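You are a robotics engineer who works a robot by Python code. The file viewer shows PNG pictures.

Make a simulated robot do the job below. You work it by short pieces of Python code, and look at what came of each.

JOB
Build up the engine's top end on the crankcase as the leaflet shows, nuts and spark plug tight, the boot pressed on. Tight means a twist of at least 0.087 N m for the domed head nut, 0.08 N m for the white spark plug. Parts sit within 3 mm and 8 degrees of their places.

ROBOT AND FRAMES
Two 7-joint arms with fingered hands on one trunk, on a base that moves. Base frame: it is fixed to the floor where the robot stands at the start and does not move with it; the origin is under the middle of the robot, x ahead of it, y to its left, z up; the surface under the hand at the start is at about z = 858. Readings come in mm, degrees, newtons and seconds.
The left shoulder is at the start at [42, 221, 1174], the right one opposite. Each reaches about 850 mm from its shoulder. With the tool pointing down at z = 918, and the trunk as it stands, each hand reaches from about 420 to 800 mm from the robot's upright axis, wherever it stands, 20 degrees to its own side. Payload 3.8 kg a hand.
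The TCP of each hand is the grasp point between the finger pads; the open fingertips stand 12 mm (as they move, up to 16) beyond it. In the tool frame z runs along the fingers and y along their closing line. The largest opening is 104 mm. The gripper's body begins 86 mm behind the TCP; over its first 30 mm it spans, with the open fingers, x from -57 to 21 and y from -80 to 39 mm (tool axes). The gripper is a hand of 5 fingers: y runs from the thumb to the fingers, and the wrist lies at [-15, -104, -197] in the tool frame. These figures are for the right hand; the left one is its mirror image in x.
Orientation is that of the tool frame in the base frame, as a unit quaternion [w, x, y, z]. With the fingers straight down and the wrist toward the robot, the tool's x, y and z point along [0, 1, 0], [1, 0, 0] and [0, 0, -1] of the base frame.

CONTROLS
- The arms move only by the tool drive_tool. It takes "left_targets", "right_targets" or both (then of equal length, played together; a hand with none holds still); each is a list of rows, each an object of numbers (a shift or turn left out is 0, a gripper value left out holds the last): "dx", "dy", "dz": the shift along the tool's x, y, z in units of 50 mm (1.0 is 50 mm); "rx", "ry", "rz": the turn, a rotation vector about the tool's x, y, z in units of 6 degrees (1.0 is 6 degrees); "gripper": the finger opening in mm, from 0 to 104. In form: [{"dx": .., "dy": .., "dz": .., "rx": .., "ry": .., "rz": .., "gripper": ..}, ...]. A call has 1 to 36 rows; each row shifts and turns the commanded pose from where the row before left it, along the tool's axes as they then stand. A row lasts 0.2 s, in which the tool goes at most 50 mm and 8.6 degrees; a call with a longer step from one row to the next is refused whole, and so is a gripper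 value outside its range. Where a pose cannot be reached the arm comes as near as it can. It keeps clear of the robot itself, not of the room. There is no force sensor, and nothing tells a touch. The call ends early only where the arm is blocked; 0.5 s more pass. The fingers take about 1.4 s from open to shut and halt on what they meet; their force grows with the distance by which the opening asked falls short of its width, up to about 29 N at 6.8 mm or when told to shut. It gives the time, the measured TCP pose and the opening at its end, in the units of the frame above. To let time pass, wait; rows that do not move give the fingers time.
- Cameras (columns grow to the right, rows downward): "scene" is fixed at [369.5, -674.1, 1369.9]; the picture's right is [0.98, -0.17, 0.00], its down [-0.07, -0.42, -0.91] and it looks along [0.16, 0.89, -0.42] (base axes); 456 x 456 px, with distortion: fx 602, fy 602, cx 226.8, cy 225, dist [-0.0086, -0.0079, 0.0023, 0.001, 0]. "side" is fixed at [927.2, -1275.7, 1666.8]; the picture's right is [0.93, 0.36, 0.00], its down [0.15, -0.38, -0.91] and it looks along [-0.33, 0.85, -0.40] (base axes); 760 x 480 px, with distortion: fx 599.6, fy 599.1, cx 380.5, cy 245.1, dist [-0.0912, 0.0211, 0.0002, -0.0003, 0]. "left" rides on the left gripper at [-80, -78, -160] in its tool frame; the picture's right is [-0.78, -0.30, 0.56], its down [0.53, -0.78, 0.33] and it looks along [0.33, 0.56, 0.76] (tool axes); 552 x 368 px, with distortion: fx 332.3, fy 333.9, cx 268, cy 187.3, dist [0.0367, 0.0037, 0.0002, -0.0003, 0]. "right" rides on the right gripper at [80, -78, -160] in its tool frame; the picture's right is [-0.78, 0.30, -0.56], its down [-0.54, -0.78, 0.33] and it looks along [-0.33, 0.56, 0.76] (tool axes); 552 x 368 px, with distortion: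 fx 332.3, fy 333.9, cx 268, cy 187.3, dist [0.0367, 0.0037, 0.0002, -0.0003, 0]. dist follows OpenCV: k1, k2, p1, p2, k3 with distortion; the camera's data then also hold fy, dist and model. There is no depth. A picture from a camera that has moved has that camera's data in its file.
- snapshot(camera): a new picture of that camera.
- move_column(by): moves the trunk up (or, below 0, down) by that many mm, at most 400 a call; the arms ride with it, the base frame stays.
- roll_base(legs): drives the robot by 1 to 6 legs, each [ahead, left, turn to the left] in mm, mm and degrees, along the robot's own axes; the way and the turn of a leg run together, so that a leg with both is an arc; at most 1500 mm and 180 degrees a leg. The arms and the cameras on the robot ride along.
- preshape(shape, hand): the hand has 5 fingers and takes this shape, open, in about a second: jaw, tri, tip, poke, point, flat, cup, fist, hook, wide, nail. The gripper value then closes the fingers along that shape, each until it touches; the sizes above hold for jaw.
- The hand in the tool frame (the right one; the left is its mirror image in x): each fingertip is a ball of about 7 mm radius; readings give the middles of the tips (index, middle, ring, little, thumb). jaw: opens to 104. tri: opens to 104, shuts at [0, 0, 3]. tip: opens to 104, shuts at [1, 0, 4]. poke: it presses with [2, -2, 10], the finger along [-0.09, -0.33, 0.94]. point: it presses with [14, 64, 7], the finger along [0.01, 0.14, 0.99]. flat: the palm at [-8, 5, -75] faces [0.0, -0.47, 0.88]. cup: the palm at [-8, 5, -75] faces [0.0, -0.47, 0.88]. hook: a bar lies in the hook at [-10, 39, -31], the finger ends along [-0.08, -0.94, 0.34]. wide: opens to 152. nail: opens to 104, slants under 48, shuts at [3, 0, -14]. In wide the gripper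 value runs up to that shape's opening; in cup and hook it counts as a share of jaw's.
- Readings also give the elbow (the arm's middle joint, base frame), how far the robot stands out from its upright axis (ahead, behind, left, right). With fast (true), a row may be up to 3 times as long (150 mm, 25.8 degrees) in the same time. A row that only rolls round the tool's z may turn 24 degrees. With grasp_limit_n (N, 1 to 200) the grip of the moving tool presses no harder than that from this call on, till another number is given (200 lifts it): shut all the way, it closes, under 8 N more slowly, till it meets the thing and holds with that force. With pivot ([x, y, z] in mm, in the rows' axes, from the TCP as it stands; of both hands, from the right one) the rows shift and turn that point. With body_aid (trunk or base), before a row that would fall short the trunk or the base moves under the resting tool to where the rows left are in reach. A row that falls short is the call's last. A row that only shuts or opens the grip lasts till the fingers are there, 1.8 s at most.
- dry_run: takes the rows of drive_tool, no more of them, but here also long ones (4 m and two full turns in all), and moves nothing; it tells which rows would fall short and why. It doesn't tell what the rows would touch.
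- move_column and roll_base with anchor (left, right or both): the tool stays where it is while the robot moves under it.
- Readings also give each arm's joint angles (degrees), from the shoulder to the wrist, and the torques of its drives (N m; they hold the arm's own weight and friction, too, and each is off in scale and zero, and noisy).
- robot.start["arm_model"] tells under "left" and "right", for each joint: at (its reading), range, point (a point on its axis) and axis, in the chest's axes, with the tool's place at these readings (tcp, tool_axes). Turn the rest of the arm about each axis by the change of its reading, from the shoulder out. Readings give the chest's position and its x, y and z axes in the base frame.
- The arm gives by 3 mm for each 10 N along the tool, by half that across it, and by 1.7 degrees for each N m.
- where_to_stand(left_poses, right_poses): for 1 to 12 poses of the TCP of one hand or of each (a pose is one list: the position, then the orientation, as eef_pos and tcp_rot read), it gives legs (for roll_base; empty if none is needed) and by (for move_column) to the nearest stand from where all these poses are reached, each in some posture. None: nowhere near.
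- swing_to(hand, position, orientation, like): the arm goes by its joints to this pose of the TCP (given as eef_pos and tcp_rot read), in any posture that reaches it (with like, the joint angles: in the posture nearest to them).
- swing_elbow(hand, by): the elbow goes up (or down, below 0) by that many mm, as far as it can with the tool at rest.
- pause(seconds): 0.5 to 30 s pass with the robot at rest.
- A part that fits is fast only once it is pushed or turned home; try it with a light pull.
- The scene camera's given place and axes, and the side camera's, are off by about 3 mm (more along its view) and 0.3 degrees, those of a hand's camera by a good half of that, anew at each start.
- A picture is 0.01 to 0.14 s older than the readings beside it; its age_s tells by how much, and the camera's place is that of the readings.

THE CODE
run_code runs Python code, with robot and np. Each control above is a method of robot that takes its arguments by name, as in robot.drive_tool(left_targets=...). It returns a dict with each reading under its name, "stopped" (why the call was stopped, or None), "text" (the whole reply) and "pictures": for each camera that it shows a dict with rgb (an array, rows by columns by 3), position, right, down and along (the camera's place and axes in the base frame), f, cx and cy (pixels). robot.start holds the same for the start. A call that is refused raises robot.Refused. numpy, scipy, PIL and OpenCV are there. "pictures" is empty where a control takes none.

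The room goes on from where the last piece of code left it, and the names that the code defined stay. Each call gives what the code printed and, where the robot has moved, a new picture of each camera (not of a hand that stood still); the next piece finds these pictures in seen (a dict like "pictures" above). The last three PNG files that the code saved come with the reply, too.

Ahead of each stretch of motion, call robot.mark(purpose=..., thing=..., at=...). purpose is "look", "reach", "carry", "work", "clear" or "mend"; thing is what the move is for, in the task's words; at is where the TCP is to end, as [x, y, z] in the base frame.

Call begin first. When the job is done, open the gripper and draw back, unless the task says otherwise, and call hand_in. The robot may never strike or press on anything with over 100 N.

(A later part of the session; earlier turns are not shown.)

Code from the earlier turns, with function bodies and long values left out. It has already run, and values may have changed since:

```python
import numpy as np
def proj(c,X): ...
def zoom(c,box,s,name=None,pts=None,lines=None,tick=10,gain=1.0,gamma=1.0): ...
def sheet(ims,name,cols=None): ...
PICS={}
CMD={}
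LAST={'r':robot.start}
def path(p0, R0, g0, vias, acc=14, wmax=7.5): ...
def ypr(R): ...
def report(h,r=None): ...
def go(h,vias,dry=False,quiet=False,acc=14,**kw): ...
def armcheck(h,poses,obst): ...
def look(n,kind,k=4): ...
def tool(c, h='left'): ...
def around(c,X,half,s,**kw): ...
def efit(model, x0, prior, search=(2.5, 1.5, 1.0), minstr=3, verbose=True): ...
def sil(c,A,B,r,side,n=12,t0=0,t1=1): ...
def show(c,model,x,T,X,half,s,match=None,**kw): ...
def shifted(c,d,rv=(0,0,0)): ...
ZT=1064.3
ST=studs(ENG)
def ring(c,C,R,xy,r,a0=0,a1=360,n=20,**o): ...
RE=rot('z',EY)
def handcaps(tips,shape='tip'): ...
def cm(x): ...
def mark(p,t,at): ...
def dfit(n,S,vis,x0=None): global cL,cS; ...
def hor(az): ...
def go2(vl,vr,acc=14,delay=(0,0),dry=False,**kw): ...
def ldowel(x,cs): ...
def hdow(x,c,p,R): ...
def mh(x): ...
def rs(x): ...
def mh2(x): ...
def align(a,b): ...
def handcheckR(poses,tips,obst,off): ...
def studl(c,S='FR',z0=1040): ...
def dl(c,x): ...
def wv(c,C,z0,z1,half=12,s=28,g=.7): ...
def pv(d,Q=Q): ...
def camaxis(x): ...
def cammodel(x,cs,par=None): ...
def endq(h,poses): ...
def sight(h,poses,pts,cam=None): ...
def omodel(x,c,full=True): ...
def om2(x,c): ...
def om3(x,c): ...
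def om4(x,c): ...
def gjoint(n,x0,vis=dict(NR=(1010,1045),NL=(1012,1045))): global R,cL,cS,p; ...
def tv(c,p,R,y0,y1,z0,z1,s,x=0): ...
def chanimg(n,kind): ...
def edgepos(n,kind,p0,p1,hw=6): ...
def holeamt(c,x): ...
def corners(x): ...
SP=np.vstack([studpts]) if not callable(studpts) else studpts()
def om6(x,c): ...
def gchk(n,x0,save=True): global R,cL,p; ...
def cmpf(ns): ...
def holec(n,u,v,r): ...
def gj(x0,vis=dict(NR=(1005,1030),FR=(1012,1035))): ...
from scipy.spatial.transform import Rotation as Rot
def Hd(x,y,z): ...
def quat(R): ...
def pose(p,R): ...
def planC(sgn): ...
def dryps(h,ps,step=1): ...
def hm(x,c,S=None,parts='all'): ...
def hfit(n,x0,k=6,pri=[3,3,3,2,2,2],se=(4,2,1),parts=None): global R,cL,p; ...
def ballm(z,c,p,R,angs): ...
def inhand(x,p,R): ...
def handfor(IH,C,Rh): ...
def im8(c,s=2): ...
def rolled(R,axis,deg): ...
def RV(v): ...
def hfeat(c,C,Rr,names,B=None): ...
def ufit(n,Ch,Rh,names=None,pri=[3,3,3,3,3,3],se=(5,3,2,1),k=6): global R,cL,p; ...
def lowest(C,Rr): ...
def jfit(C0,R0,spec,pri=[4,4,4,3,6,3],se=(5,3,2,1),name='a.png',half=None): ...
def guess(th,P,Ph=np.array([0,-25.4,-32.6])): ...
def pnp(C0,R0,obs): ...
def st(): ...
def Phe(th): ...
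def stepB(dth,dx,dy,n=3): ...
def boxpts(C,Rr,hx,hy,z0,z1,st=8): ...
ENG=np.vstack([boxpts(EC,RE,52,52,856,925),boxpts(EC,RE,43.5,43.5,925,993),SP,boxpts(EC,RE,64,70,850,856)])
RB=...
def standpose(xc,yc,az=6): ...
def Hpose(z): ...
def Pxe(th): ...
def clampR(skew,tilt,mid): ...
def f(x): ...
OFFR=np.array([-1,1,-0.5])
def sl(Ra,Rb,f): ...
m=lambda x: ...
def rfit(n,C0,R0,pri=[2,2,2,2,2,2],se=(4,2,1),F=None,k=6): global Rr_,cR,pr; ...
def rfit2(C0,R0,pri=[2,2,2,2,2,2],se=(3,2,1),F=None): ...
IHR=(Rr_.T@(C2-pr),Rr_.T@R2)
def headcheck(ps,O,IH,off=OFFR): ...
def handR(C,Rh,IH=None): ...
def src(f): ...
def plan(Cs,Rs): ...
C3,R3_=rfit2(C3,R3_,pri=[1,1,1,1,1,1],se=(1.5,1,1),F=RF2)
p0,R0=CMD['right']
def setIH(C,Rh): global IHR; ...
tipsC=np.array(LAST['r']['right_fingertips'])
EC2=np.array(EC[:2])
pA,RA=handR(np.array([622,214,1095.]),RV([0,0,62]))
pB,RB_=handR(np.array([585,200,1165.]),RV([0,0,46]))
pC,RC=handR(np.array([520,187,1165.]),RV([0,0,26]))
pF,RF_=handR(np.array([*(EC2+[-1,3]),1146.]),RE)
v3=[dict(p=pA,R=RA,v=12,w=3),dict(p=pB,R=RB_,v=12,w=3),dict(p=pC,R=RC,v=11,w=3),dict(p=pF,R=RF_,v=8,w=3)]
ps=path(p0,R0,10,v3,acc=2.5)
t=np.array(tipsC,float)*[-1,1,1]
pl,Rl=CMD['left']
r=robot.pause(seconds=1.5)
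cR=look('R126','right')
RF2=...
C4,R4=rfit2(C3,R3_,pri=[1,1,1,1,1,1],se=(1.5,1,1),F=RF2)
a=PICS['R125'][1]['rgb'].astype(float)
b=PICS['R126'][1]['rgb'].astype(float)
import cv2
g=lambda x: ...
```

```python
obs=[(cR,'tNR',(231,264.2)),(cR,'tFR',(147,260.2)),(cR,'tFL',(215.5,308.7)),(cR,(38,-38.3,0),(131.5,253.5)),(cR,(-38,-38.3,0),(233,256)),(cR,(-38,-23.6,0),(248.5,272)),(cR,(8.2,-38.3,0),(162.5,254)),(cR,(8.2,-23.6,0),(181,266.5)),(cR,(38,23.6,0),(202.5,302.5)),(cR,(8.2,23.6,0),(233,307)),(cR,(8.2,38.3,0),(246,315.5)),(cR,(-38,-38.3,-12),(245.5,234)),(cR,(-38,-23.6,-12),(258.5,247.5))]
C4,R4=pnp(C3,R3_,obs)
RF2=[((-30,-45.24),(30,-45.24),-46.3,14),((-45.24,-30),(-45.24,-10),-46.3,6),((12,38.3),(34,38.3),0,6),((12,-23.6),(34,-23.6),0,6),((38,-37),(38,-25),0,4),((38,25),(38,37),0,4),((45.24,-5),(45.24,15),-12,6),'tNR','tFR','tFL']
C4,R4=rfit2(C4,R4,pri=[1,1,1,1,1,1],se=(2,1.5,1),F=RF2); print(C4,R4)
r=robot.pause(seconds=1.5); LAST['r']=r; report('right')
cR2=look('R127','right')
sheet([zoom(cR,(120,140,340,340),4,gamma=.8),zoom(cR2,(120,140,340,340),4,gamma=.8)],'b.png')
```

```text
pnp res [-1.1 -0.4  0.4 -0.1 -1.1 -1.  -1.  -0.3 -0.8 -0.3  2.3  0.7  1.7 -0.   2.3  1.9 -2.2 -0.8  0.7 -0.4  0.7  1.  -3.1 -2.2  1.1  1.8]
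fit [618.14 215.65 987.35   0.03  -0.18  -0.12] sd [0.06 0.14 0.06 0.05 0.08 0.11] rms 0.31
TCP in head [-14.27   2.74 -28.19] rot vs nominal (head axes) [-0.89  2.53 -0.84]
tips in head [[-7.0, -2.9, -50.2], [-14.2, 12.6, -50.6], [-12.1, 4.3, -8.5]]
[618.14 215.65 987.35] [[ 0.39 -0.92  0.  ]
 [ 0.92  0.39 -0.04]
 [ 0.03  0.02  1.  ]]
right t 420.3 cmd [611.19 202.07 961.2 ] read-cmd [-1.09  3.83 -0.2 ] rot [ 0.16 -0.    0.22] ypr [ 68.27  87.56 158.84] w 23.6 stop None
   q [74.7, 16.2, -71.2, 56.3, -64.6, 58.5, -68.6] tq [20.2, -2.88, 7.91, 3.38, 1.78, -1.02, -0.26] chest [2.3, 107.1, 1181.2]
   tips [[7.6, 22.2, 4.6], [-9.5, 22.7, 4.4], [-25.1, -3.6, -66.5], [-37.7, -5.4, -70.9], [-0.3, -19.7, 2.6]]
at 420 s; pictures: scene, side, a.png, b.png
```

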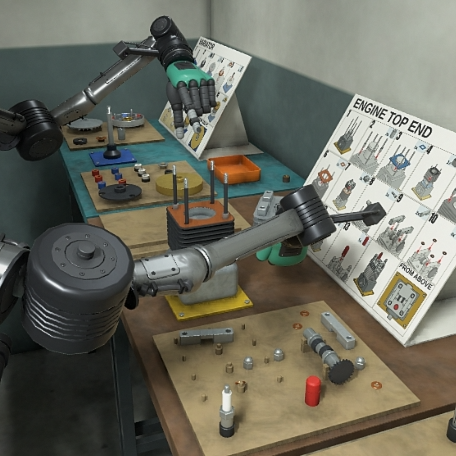

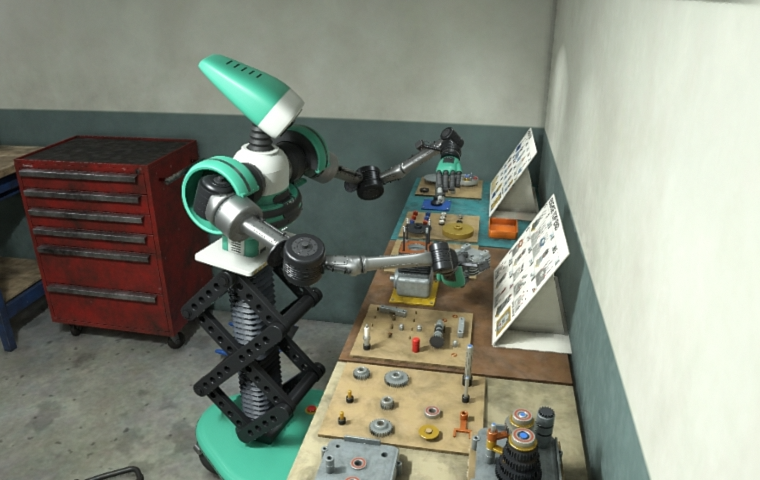

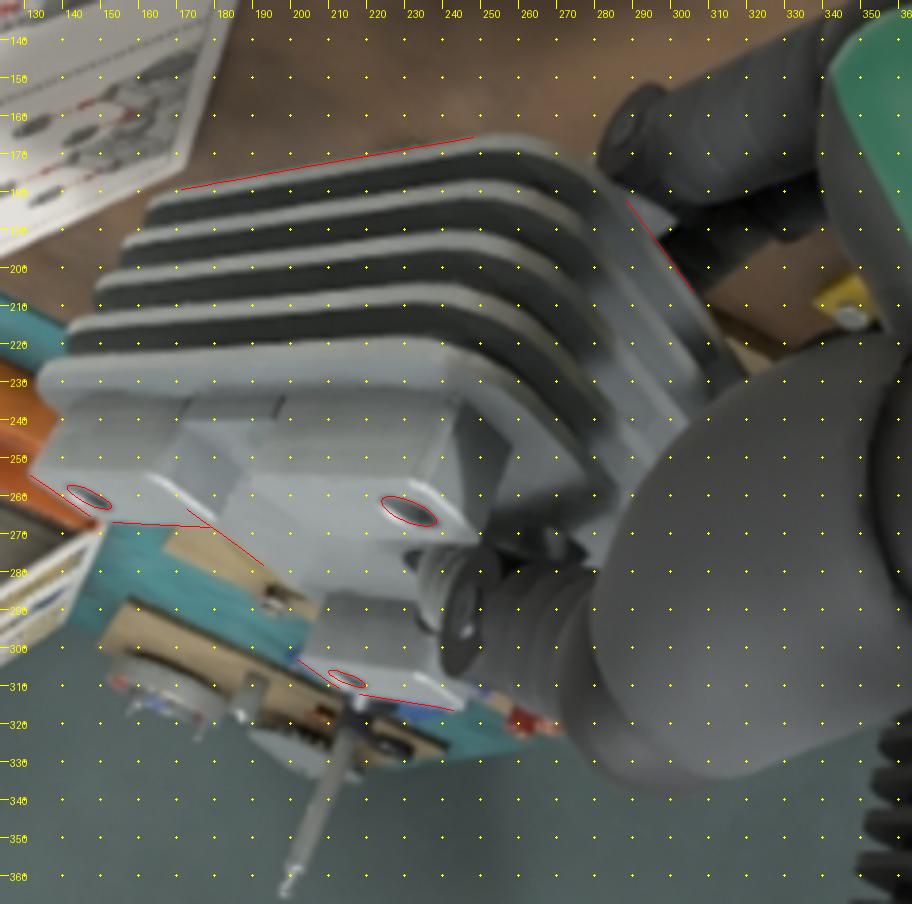

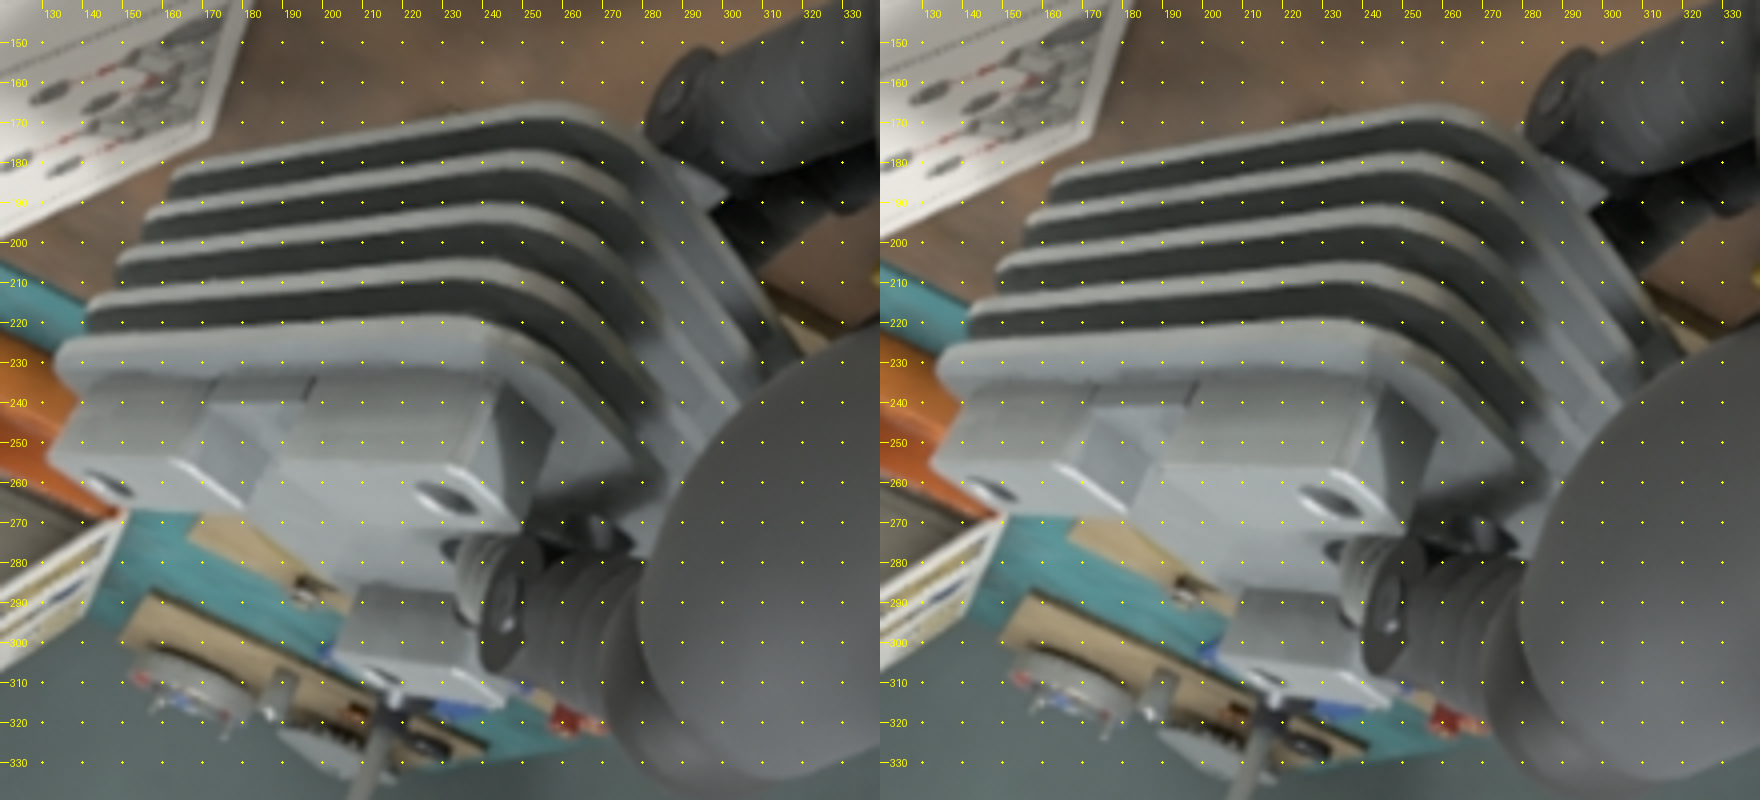

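```python
cR=cR2; pr,Rr_=tool(PICS['R127'][1],'right')
C4,R4=rfit2(C4,R4,pri=[1,1,1,1,1,1],se=(2,1.5,1),F=RF2); setIH(C4,R4); print(IHR)
tipsC=np.array(LAST['r']['right_fingertips'])
p0,R0=CMD['right']
pA,RA=handR(np.array([622,214,1098.]),RV([0,0,62]))
pB,RB_=handR(np.array([585,200,1168.]),RV([0,0,46]))
pC,RC=handR(np.array([520,187,1168.]),RV([0,0,26]))
pF,RF_=handR(np.array([*(EC2+[-1,2]),1150.]),RE)
v3=[dict(p=pA,R=RA,v=11,w=2.5),dict(p=pB,R=RB_,v=11,w=2.5),dict(p=pC,R=RC,v=10,w=2.5),dict(p=pF,R=RF_,v=8,w=2.5)]
ps=path(p0,R0,10,v3,acc=2); print(len(ps))
cl=[float(handcheckR([p_],tipsC,ENG,OFFR)[0]) for p_ in ps]; print(cl,headcheck(ps,ENG,IHR))
for z in (1130,1118,1100,1078):
    a_,b_=handR(np.array([*EC2,z]),RE); print(z,a_.round(1),handcheckR([(a_,b_,10)],tipsC,ENG,OFFR))
if min(cl)>9 and len(ps)<=36:
    mark('carry','cylinder head',pF)
    r=go('right',v3,acc=2)
    cR=look('R128','right'); cL=look('L128','left'); cS=look('S128','scene')
    sheet([im8(cR,2),im8(cL,2)],'a.png',1)
    around(cS,[*EC2,1090],80,6).save('b.png')
```

```text
fit [617.39 215.6  987.35   0.1   -0.49   0.17] sd [0.06 0.14 0.06 0.05 0.07 0.11] rms 0.30
TCP in head [-14.06   2.31 -28.11] rot vs nominal (head axes) [-0.49  2.8  -1.01]
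tips in head [[-6.9, -3.2, -50.2], [-13.5, 12.6, -50.9], [-11.8, 3.7, -8.4]]
(array([  7.44, -26.05,  13.6 ]), array([[ 0.37, -0.93,  0.01],
       [ 0.  , -0.01, -1.  ],
       [ 0.93,  0.37, -0.  ]]))
37
[20.7, 22.6, 26.1, 26.6, 26.4, 26.2, 25.9, 26.3, 29.7, 35.5, 40.1, 38.0, 34.6, 30.1, 26.2, 24.6, 26.8, 32.1, 38.2, 39.3, 35.6, 31.8, 27.9, 24.4, 23.0, 24.1, 27.0, 28.5, 30.2, 26.4, 23.4, 21.0, 16.0, 13.6, 13.6, 14.5, 15.0] (38.7, 0, array([525., 190., 925.]))
1130 [ 460.   178.  1104.4] (np.float64(4.9), 0, 1, array([ 450.,  144., 1062.]))
1118 [ 460.   178.  1092.4] (np.float64(4.9), 0, 1, array([ 450.,  144., 1050.]))
1100 [ 460.   178.  1074.4] (np.float64(4.9), 0, 1, array([ 450.,  144., 1032.]))
1078 [ 460.   178.  1052.4] (np.float64(2.4), 0, 3, array([432., 168., 993.]))
at 420 s; pictures: a.png
```

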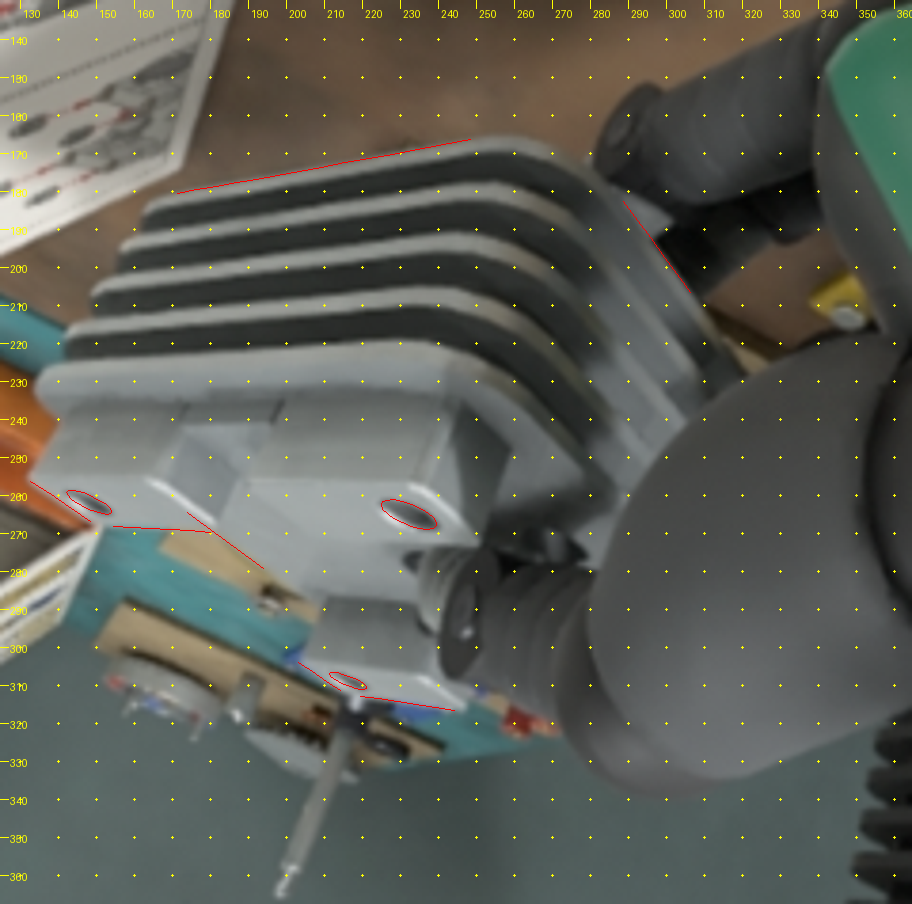

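```python
for v_ in v3: v_['v']+=0.8; v_['w']=2.8
ps=path(p0,R0,10,v3,acc=2); print(len(ps))
cl=[float(handcheckR([p_],tipsC,ENG,OFFR)[0]) for p_ in ps]; print(min(cl))
assert min(cl)>9 and len(ps)<=36
mark('carry','cylinder head',pF)
r=go('right',v3,acc=2)
cR=look('R128','right'); cL=look('L128','left'); cS=look('S128','scene')
sheet([im8(cR,2),im8(cL,2)],'a.png',1)
around(cS,[*EC2,1090],80,6).save('b.png')
```

```text
34
13.6
right t 427.5 cmd [ 458.96  180.03 1124.37] read-cmd [ 0.64  0.57 -0.37] rot [0.35 0.28 0.34] ypr [-73.56  89.77  73.56] w 23.6 stop None
   q [106.4, 31.2, -87.4, 129.4, -128.7, 71.2, 73.8] tq [13.79, -0.6, 8.87, -2.82, -2.1, -0.37, -0.18] chest [3.7, 106.9, 1178.1]
   tips [[7.6, 22.2, 4.6], [-7.5, 21.7, 5.2], [-25.1, -3.6, -66.5], [-37.7, -5.4, -70.9], [-0.2, -21.6, 2.5]]
at 428 s; pictures: scene, right, side, a.png, b.png
```

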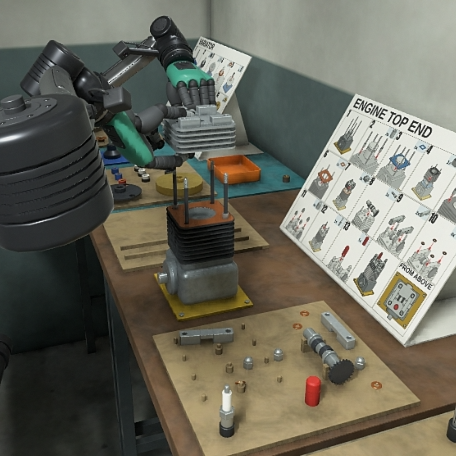

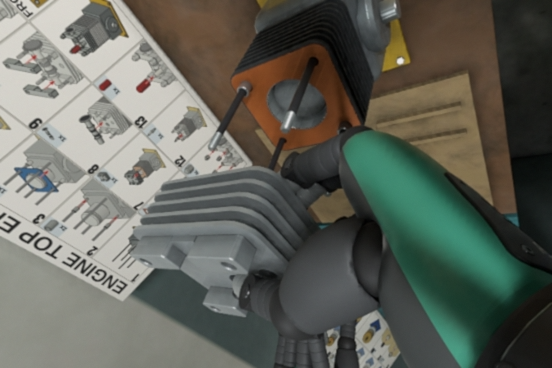

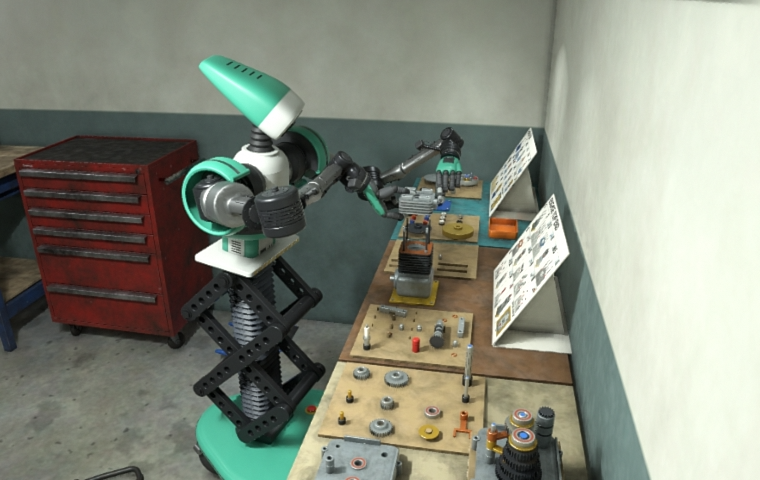

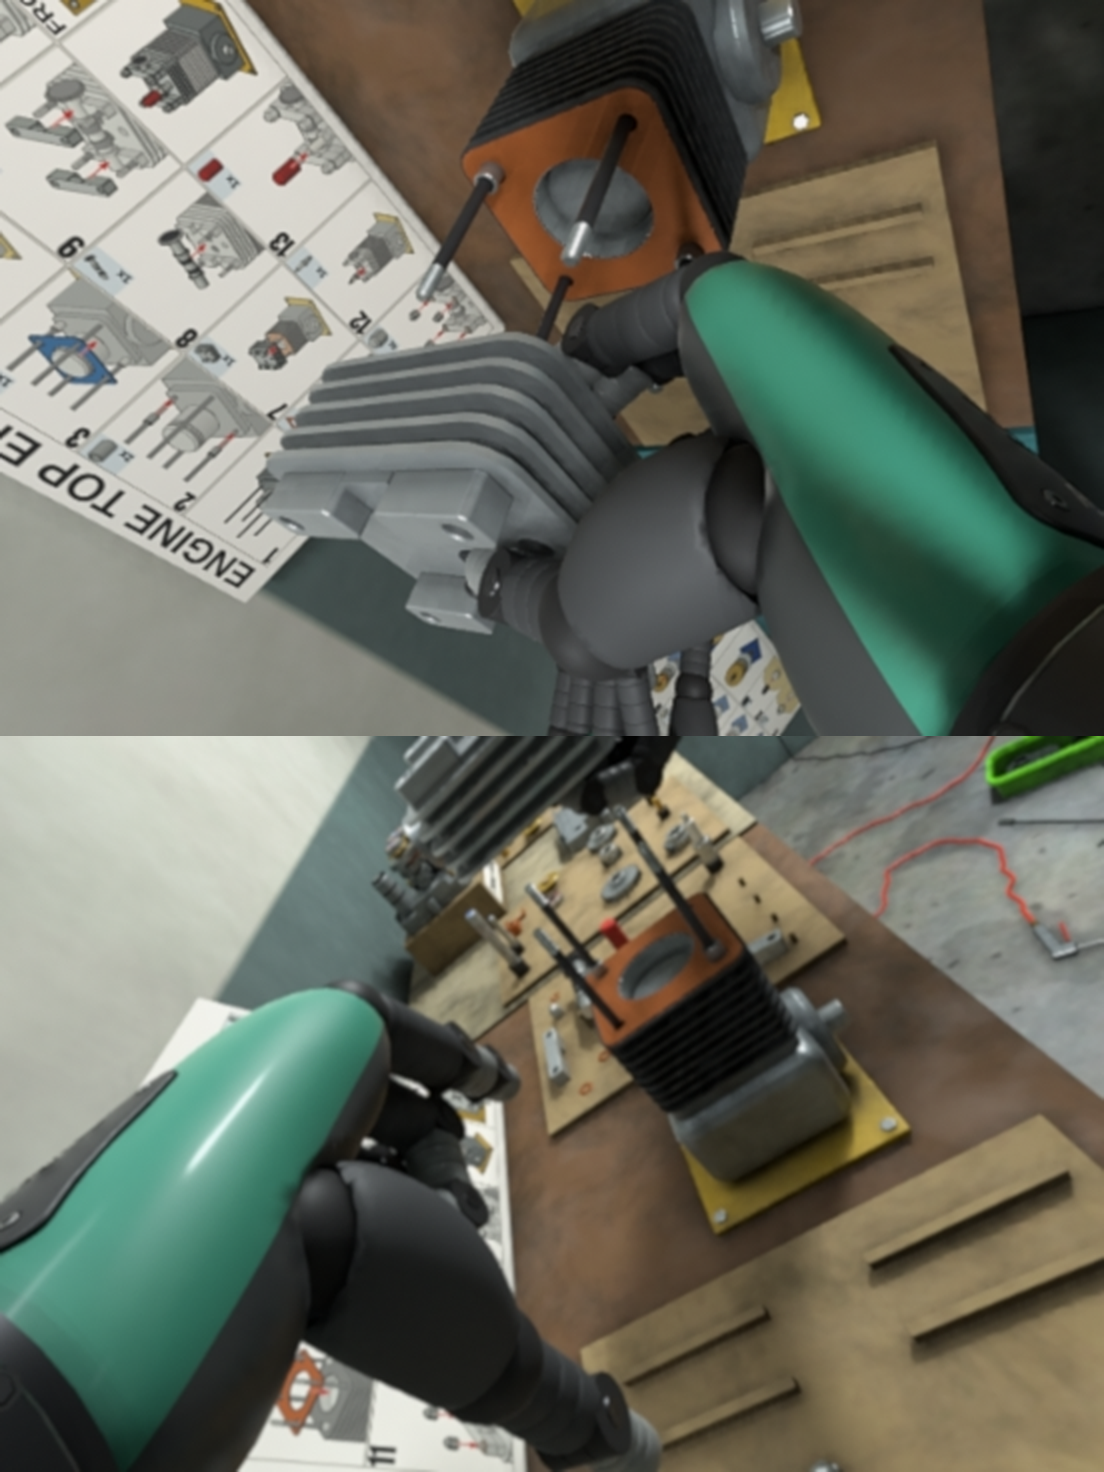

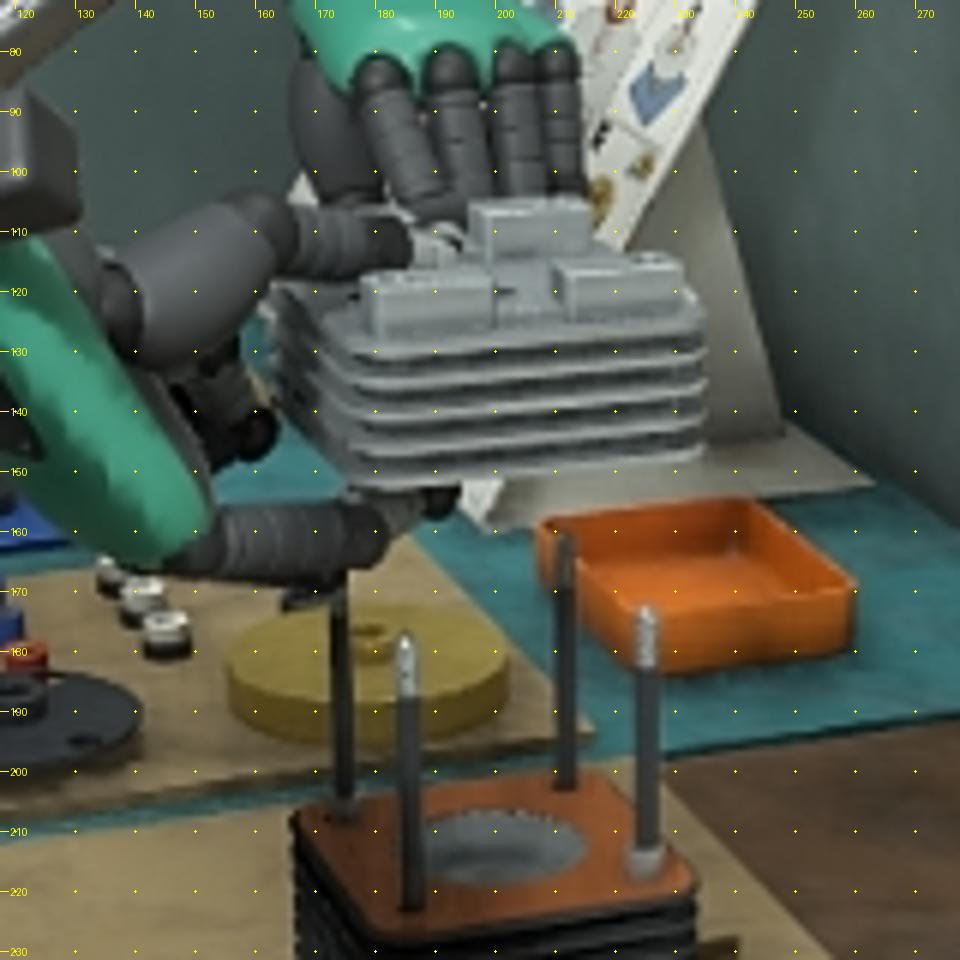

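```python
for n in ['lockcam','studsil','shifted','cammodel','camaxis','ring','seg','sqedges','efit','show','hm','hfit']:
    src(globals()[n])
print(SP if not callable(SP) else 'fn', ST)
zoom(cR,(120,30,380,330),4.2,gamma=.8).save('a.png')
```

```text
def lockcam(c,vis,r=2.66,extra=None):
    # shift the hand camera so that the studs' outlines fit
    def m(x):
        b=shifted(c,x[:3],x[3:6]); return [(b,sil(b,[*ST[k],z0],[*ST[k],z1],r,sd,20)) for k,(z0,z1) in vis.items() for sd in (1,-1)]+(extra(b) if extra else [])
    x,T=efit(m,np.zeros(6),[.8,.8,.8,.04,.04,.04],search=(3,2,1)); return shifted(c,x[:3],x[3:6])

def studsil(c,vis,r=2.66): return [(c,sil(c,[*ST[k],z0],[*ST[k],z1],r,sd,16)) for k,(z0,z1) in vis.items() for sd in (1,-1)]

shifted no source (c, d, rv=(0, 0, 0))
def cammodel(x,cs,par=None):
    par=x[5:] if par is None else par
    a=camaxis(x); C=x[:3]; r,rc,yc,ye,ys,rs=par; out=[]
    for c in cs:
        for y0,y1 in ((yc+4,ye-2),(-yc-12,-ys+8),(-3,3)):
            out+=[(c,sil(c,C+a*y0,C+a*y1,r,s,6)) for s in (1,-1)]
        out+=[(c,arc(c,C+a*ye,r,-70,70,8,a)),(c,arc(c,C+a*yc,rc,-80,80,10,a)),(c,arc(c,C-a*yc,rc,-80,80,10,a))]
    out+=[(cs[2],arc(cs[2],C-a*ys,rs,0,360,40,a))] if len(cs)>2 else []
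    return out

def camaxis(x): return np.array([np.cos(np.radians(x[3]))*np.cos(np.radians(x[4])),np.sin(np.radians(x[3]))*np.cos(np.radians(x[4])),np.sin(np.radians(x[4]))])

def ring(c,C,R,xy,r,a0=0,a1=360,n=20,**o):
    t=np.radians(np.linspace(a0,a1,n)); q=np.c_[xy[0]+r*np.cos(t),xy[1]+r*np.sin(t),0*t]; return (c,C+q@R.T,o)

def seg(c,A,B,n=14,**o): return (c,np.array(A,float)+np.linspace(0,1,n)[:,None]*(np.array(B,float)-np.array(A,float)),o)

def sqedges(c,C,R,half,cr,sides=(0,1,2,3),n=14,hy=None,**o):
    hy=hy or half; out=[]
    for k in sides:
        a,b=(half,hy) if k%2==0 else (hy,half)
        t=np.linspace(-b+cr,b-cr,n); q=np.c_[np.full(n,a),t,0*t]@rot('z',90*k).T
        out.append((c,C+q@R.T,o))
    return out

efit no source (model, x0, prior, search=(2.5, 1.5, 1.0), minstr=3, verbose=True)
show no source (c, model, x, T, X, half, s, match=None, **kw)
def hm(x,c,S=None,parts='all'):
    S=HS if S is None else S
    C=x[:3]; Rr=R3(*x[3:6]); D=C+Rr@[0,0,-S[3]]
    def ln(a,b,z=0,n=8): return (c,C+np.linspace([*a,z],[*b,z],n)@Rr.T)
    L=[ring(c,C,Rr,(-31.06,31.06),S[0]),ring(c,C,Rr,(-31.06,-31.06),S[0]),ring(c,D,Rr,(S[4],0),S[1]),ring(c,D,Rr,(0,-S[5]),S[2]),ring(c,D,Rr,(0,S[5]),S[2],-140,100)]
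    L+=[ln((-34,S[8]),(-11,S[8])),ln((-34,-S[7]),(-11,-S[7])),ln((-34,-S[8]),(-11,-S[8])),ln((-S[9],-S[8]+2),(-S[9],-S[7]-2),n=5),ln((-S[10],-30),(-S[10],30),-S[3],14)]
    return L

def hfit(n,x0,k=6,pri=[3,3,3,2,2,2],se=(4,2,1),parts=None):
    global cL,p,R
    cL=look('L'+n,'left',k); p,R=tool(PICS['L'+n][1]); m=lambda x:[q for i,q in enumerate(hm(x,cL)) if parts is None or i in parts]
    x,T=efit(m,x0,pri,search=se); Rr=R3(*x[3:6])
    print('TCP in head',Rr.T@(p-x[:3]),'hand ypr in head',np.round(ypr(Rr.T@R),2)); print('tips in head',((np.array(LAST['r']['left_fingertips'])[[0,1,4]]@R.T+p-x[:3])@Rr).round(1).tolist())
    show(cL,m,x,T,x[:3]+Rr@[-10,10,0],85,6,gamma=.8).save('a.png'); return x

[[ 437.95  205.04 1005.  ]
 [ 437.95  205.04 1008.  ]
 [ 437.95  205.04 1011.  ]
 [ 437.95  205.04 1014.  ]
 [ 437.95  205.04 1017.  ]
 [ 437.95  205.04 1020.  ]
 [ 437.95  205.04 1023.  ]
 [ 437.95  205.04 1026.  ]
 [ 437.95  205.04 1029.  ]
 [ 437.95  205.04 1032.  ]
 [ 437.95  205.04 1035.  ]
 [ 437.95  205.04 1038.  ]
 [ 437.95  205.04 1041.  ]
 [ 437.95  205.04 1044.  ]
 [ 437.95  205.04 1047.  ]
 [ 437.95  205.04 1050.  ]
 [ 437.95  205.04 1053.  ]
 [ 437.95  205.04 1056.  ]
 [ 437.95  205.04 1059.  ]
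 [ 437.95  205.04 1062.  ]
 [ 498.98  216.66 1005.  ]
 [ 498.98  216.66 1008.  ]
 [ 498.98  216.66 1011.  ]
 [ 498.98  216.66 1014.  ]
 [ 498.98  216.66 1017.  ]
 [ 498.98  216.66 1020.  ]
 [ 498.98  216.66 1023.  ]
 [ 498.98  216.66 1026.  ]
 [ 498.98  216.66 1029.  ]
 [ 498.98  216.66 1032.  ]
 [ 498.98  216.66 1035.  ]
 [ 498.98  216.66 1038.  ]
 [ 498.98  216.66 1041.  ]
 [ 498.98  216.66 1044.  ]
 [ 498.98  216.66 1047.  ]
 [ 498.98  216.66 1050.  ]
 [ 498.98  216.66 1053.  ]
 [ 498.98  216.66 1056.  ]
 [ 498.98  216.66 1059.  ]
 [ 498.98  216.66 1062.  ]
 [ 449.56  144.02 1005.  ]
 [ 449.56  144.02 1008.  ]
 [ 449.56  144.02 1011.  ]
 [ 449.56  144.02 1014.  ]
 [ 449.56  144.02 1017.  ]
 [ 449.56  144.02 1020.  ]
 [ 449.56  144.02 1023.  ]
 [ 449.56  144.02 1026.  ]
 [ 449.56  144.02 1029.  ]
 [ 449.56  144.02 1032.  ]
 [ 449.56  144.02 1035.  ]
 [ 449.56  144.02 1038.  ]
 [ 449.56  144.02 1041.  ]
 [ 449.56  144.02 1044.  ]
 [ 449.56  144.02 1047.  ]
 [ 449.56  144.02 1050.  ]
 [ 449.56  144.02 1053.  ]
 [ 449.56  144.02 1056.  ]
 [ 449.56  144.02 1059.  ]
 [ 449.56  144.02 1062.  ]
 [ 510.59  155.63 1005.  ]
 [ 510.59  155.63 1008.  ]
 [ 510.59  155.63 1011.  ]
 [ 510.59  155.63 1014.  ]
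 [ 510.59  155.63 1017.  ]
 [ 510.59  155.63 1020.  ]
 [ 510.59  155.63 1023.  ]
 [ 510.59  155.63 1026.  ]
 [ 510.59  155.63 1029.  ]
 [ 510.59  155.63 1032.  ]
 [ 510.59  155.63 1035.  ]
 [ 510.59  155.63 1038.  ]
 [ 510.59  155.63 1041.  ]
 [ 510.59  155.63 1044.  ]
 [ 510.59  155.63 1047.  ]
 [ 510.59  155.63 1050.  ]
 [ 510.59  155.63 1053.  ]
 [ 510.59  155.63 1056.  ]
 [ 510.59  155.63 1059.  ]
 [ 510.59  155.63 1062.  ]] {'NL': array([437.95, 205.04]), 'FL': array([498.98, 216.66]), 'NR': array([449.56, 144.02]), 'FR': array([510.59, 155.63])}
at 428 s; pictures: a.png
```

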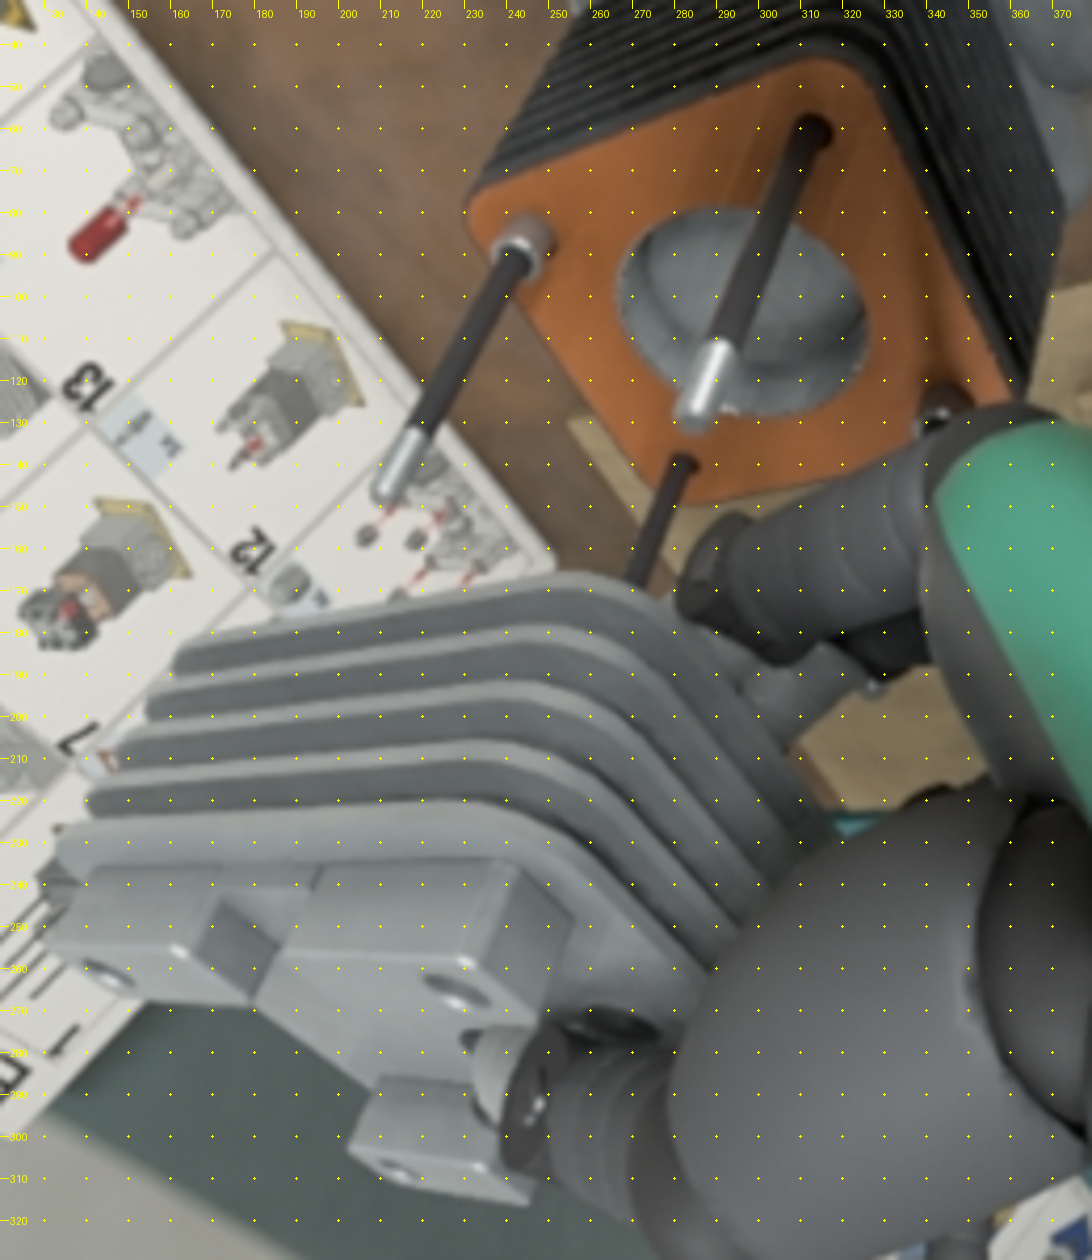

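```python
def lock2(c,vis,pri=[2,2,2,.2,.2,.2],tips=(),se=(4,2,1)):
    def m(x):
        b=shifted(c,x[:3],x[3:6]); L=[(b,sil(b,[*ST[k],z0],[*ST[k],z1],2.66,sd,20)) for k,(z0,z1) in vis.items() for sd in (1,-1)]
        for k in tips: L.append(ring(b,np.array([*ST[k],1000.3])+[-.8,-.5,0],np.eye(3),(0,0),4.9))
        return L
    x,T=efit(m,np.zeros(6),pri,search=se); return shifted(c,x[:3],x[3:6]),m,x,T
bR,m,x,T=lock2(cR,dict(NR=(996,1045),FR=(1006,1045),FL=(996,1020)))
pts=[proj(bR,[*ST[k],z]) for k in ST for z in (ZT,992.1,1049)]
i1=zoom(bR,(190,40,370,200),5,pts=pts,gamma=.8)
bL,m,x,T=lock2(cL,dict(NL=(1005,1045),FL=(996,1045),FR=(1008,1045)))
pts=[proj(bL,[*ST[k],z]) for k in ST for z in (ZT,992.1,1049)]
i2=zoom(bL,(190,0,370,160),5,pts=pts,gamma=.8)
sheet([i1,i2],'a.png')
bS,m,x,T=lock2(cS,dict(NL=(1005,1045),FL=(996,1045),FR=(1008,1045),NR=(996,1045)),pri=[1,1,1,.02,.02,.02],se=(2,1,1))
pts=[proj(bS,[*ST[k],z]) for k in ST for z in (ZT,992.1,1049)]
zoom(bS,(150,100,250,230),8,pts=pts).save('b.png')
```

```text
fit [-0.26  0.28 -0.   -0.02 -0.05 -0.04] sd [0.48 0.52 2.   0.16 0.14 0.05] rms 0.17
fit [-0.77  0.32  0.    0.05 -0.11  0.15] sd [0.66 0.77 2.   0.2  0.15 0.09] rms 0.27
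fit [ 0.02 -0.46 -0.   -0.    0.    0.  ] sd [0.33 0.9  1.   0.02 0.02 0.02] rms 0.16
at 428 s; pictures: a.png, b.png
```

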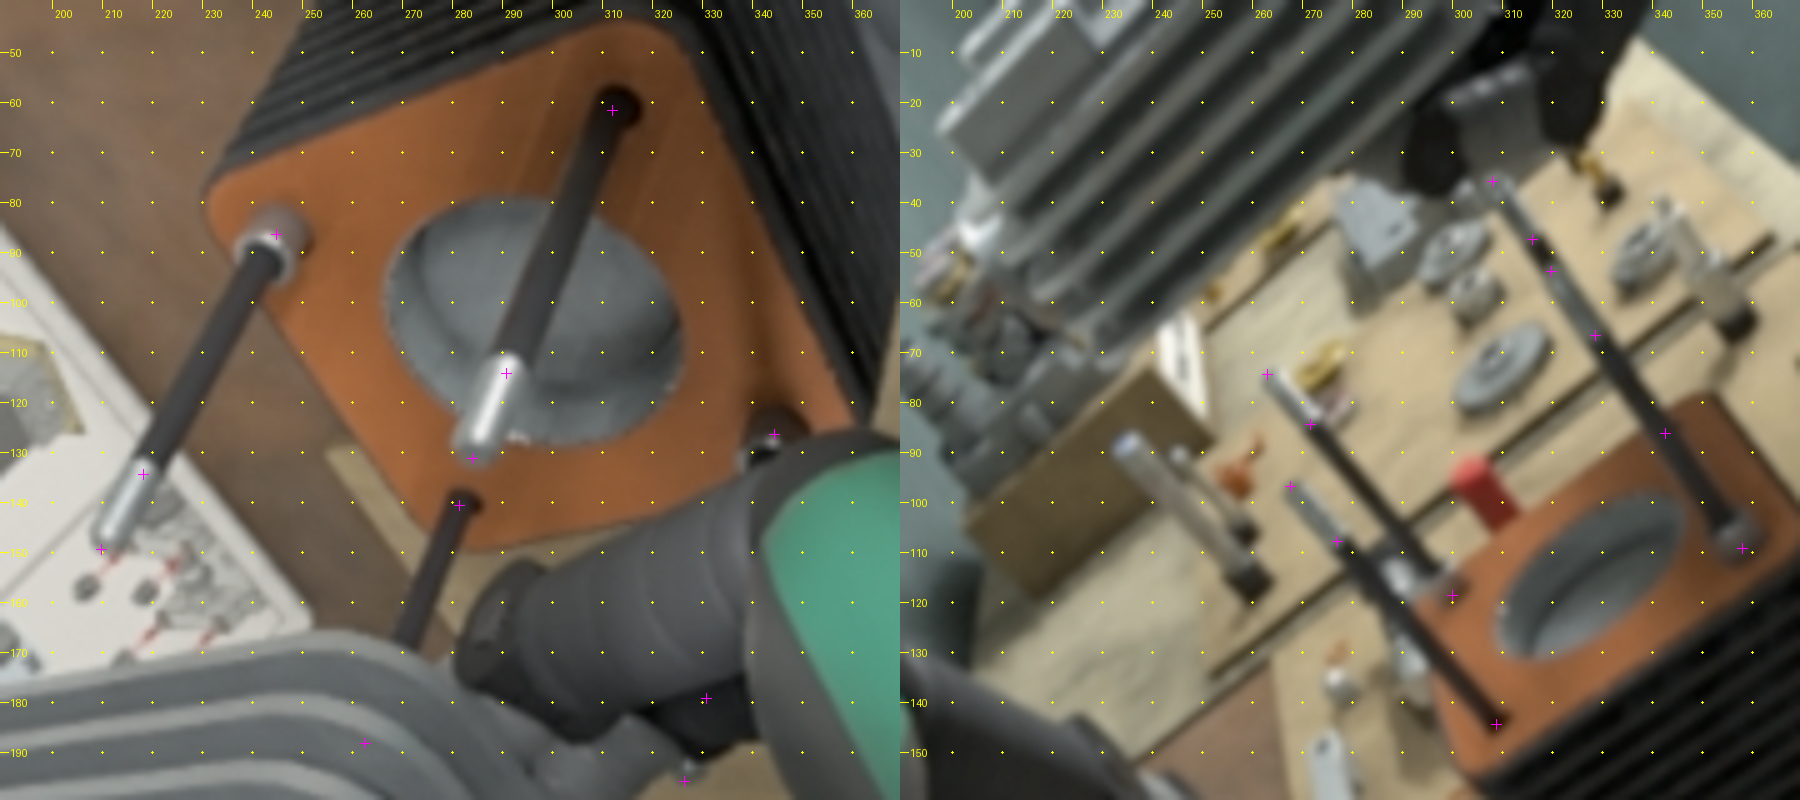

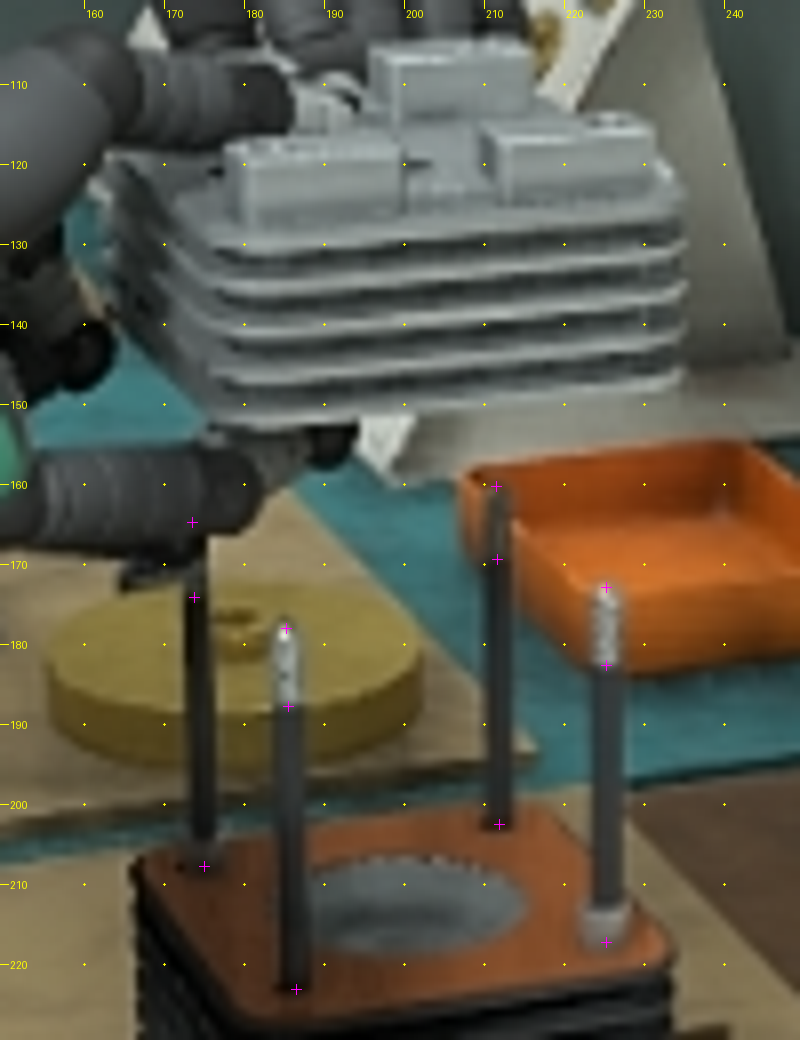

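```python
pr,Rr_=tool(PICS['R128'][1],'right')
obs=[(bR,'tNR',(228.3,265.5)),(bR,'tFR',(145.2,261.3)),(bR,'tFL',(214,307.8)),(bR,(38,-38.3,0),(130.5,254.3)),(bR,(-38,-38.3,0),(230.5,258)),(bR,(8.2,-38.3,0),(162.3,255.5)),(bR,(38,23.6,0),(202,302.8)),(bR,(8.2,38.3,0),(245.5,316)),
 (bS,'tNR',(185.7,118)),(bS,'tFR',(225.2,114.8))]
C5,R5=pnp(np.array([473,182,1150.]),RE,obs); print(C5,ypr(R5@np.diag([1,-1,-1])) if 0 else np.degrees(Rot.from_matrix(RE.T@R5).as_rotvec()))
def finl(side,a,b,k,top_,t,n=10,Hh=45.24):
    z=-46.3+k*(34.3-t)/4+(t if top_ else 0)
    P={'R':((a,-Hh),(b,-Hh)),'L':((a,Hh),(b,Hh)),'N':((-Hh,a),(-Hh,b)),'F':((Hh,a),(Hh,b))}[side]
    return (*P,z,n)
def FR_(t,Hh=45.24): return [finl('R',-28,28,k,tp,t,10,Hh) for k in range(5) for tp in (0,1) if (k,tp)!=(4,1)]+[finl('N',-30,-10,0,0,t,6,Hh),((12,38.3),(34,38.3),0,6),((12,-23.6),(34,-23.6),0,6),((38,25),(38,37),0,4),((Hh,-5),(Hh,15),-12,6),'tNR','tFR','tFL','tP']
def mm(x):
    Rr=RV(x[3:6])@R5; return hfeat(bR,x[:3],Rr,FR_(x[6],x[7]))
x,T=efit(mm,[*C5,0,0,0,2.6,45.24],[1,1,1,1,1,1,.5,.3],search=(1.5,1,1))
show(bR,mm,x,T,C5+R5@[-5,0,-25],110,5,gamma=.85).save('a.png')
C6=x[:3]; R6=RV(x[3:6])@R5; print(np.degrees(Rot.from_matrix(RE.T@R6).as_rotvec()))
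def wire(c,C,Rr,t=2.6):
    L=[]
    for k in (0,4):
        z=-46.3 if k==0 else -12
        for sd in 'RLNF': L+=hfeat(c,C,Rr,[finl(sd,-33,33,k,k==4,t)])
    for sx in (1,-1):
        for sy in (1,-1):
            q=np.array([[8.2,23.6],[38,23.6],[38,38.3],[8.2,38.3],[8.2,23.6]])*[sx,sy]
            L+=hfeat(c,C,Rr,[(tuple(q[i]),tuple(q[i+1]),0,5) for i in range(4)])
    return [np.array([proj(c,p) for p in l[1]]) for l in L]
def wz(c,box,s,C,Rr):
    from PIL import ImageDraw
    im=zoom(c,box,s,gamma=.85); d=ImageDraw.Draw(im)
    for l in wire(c,C,Rr): d.line([((u-box[0]+.5)*s,(v-box[1]+.5)*s) for u,v in l],fill=(255,0,0))
    return im
sheet([wz(bS,(155,95,245,165),10,C6,R6),wz(bL,(185,0,325,90),7,C6,R6)],'b.png')
```

```text
pnp res [-0.2  0.2  1.2  0.1  0.4  0.  -1.   0.3 -0.4 -0.1  0.4  0.2 -1.8 -0.8  1.1  0.7 -1.   1.1  1.1  1. ]
[ 475.52  181.33 1150.96] [-0.07  0.88  0.33]
fit [ 473.59  178.93 1151.78   -0.16    0.03    0.1     2.54   44.59] sd [0.22 0.29 0.11 0.05 0.07 0.09 0.04 0.14] rms 0.27
[-0.22  0.94  0.44]
at 428 s; pictures: a.png, b.png
```

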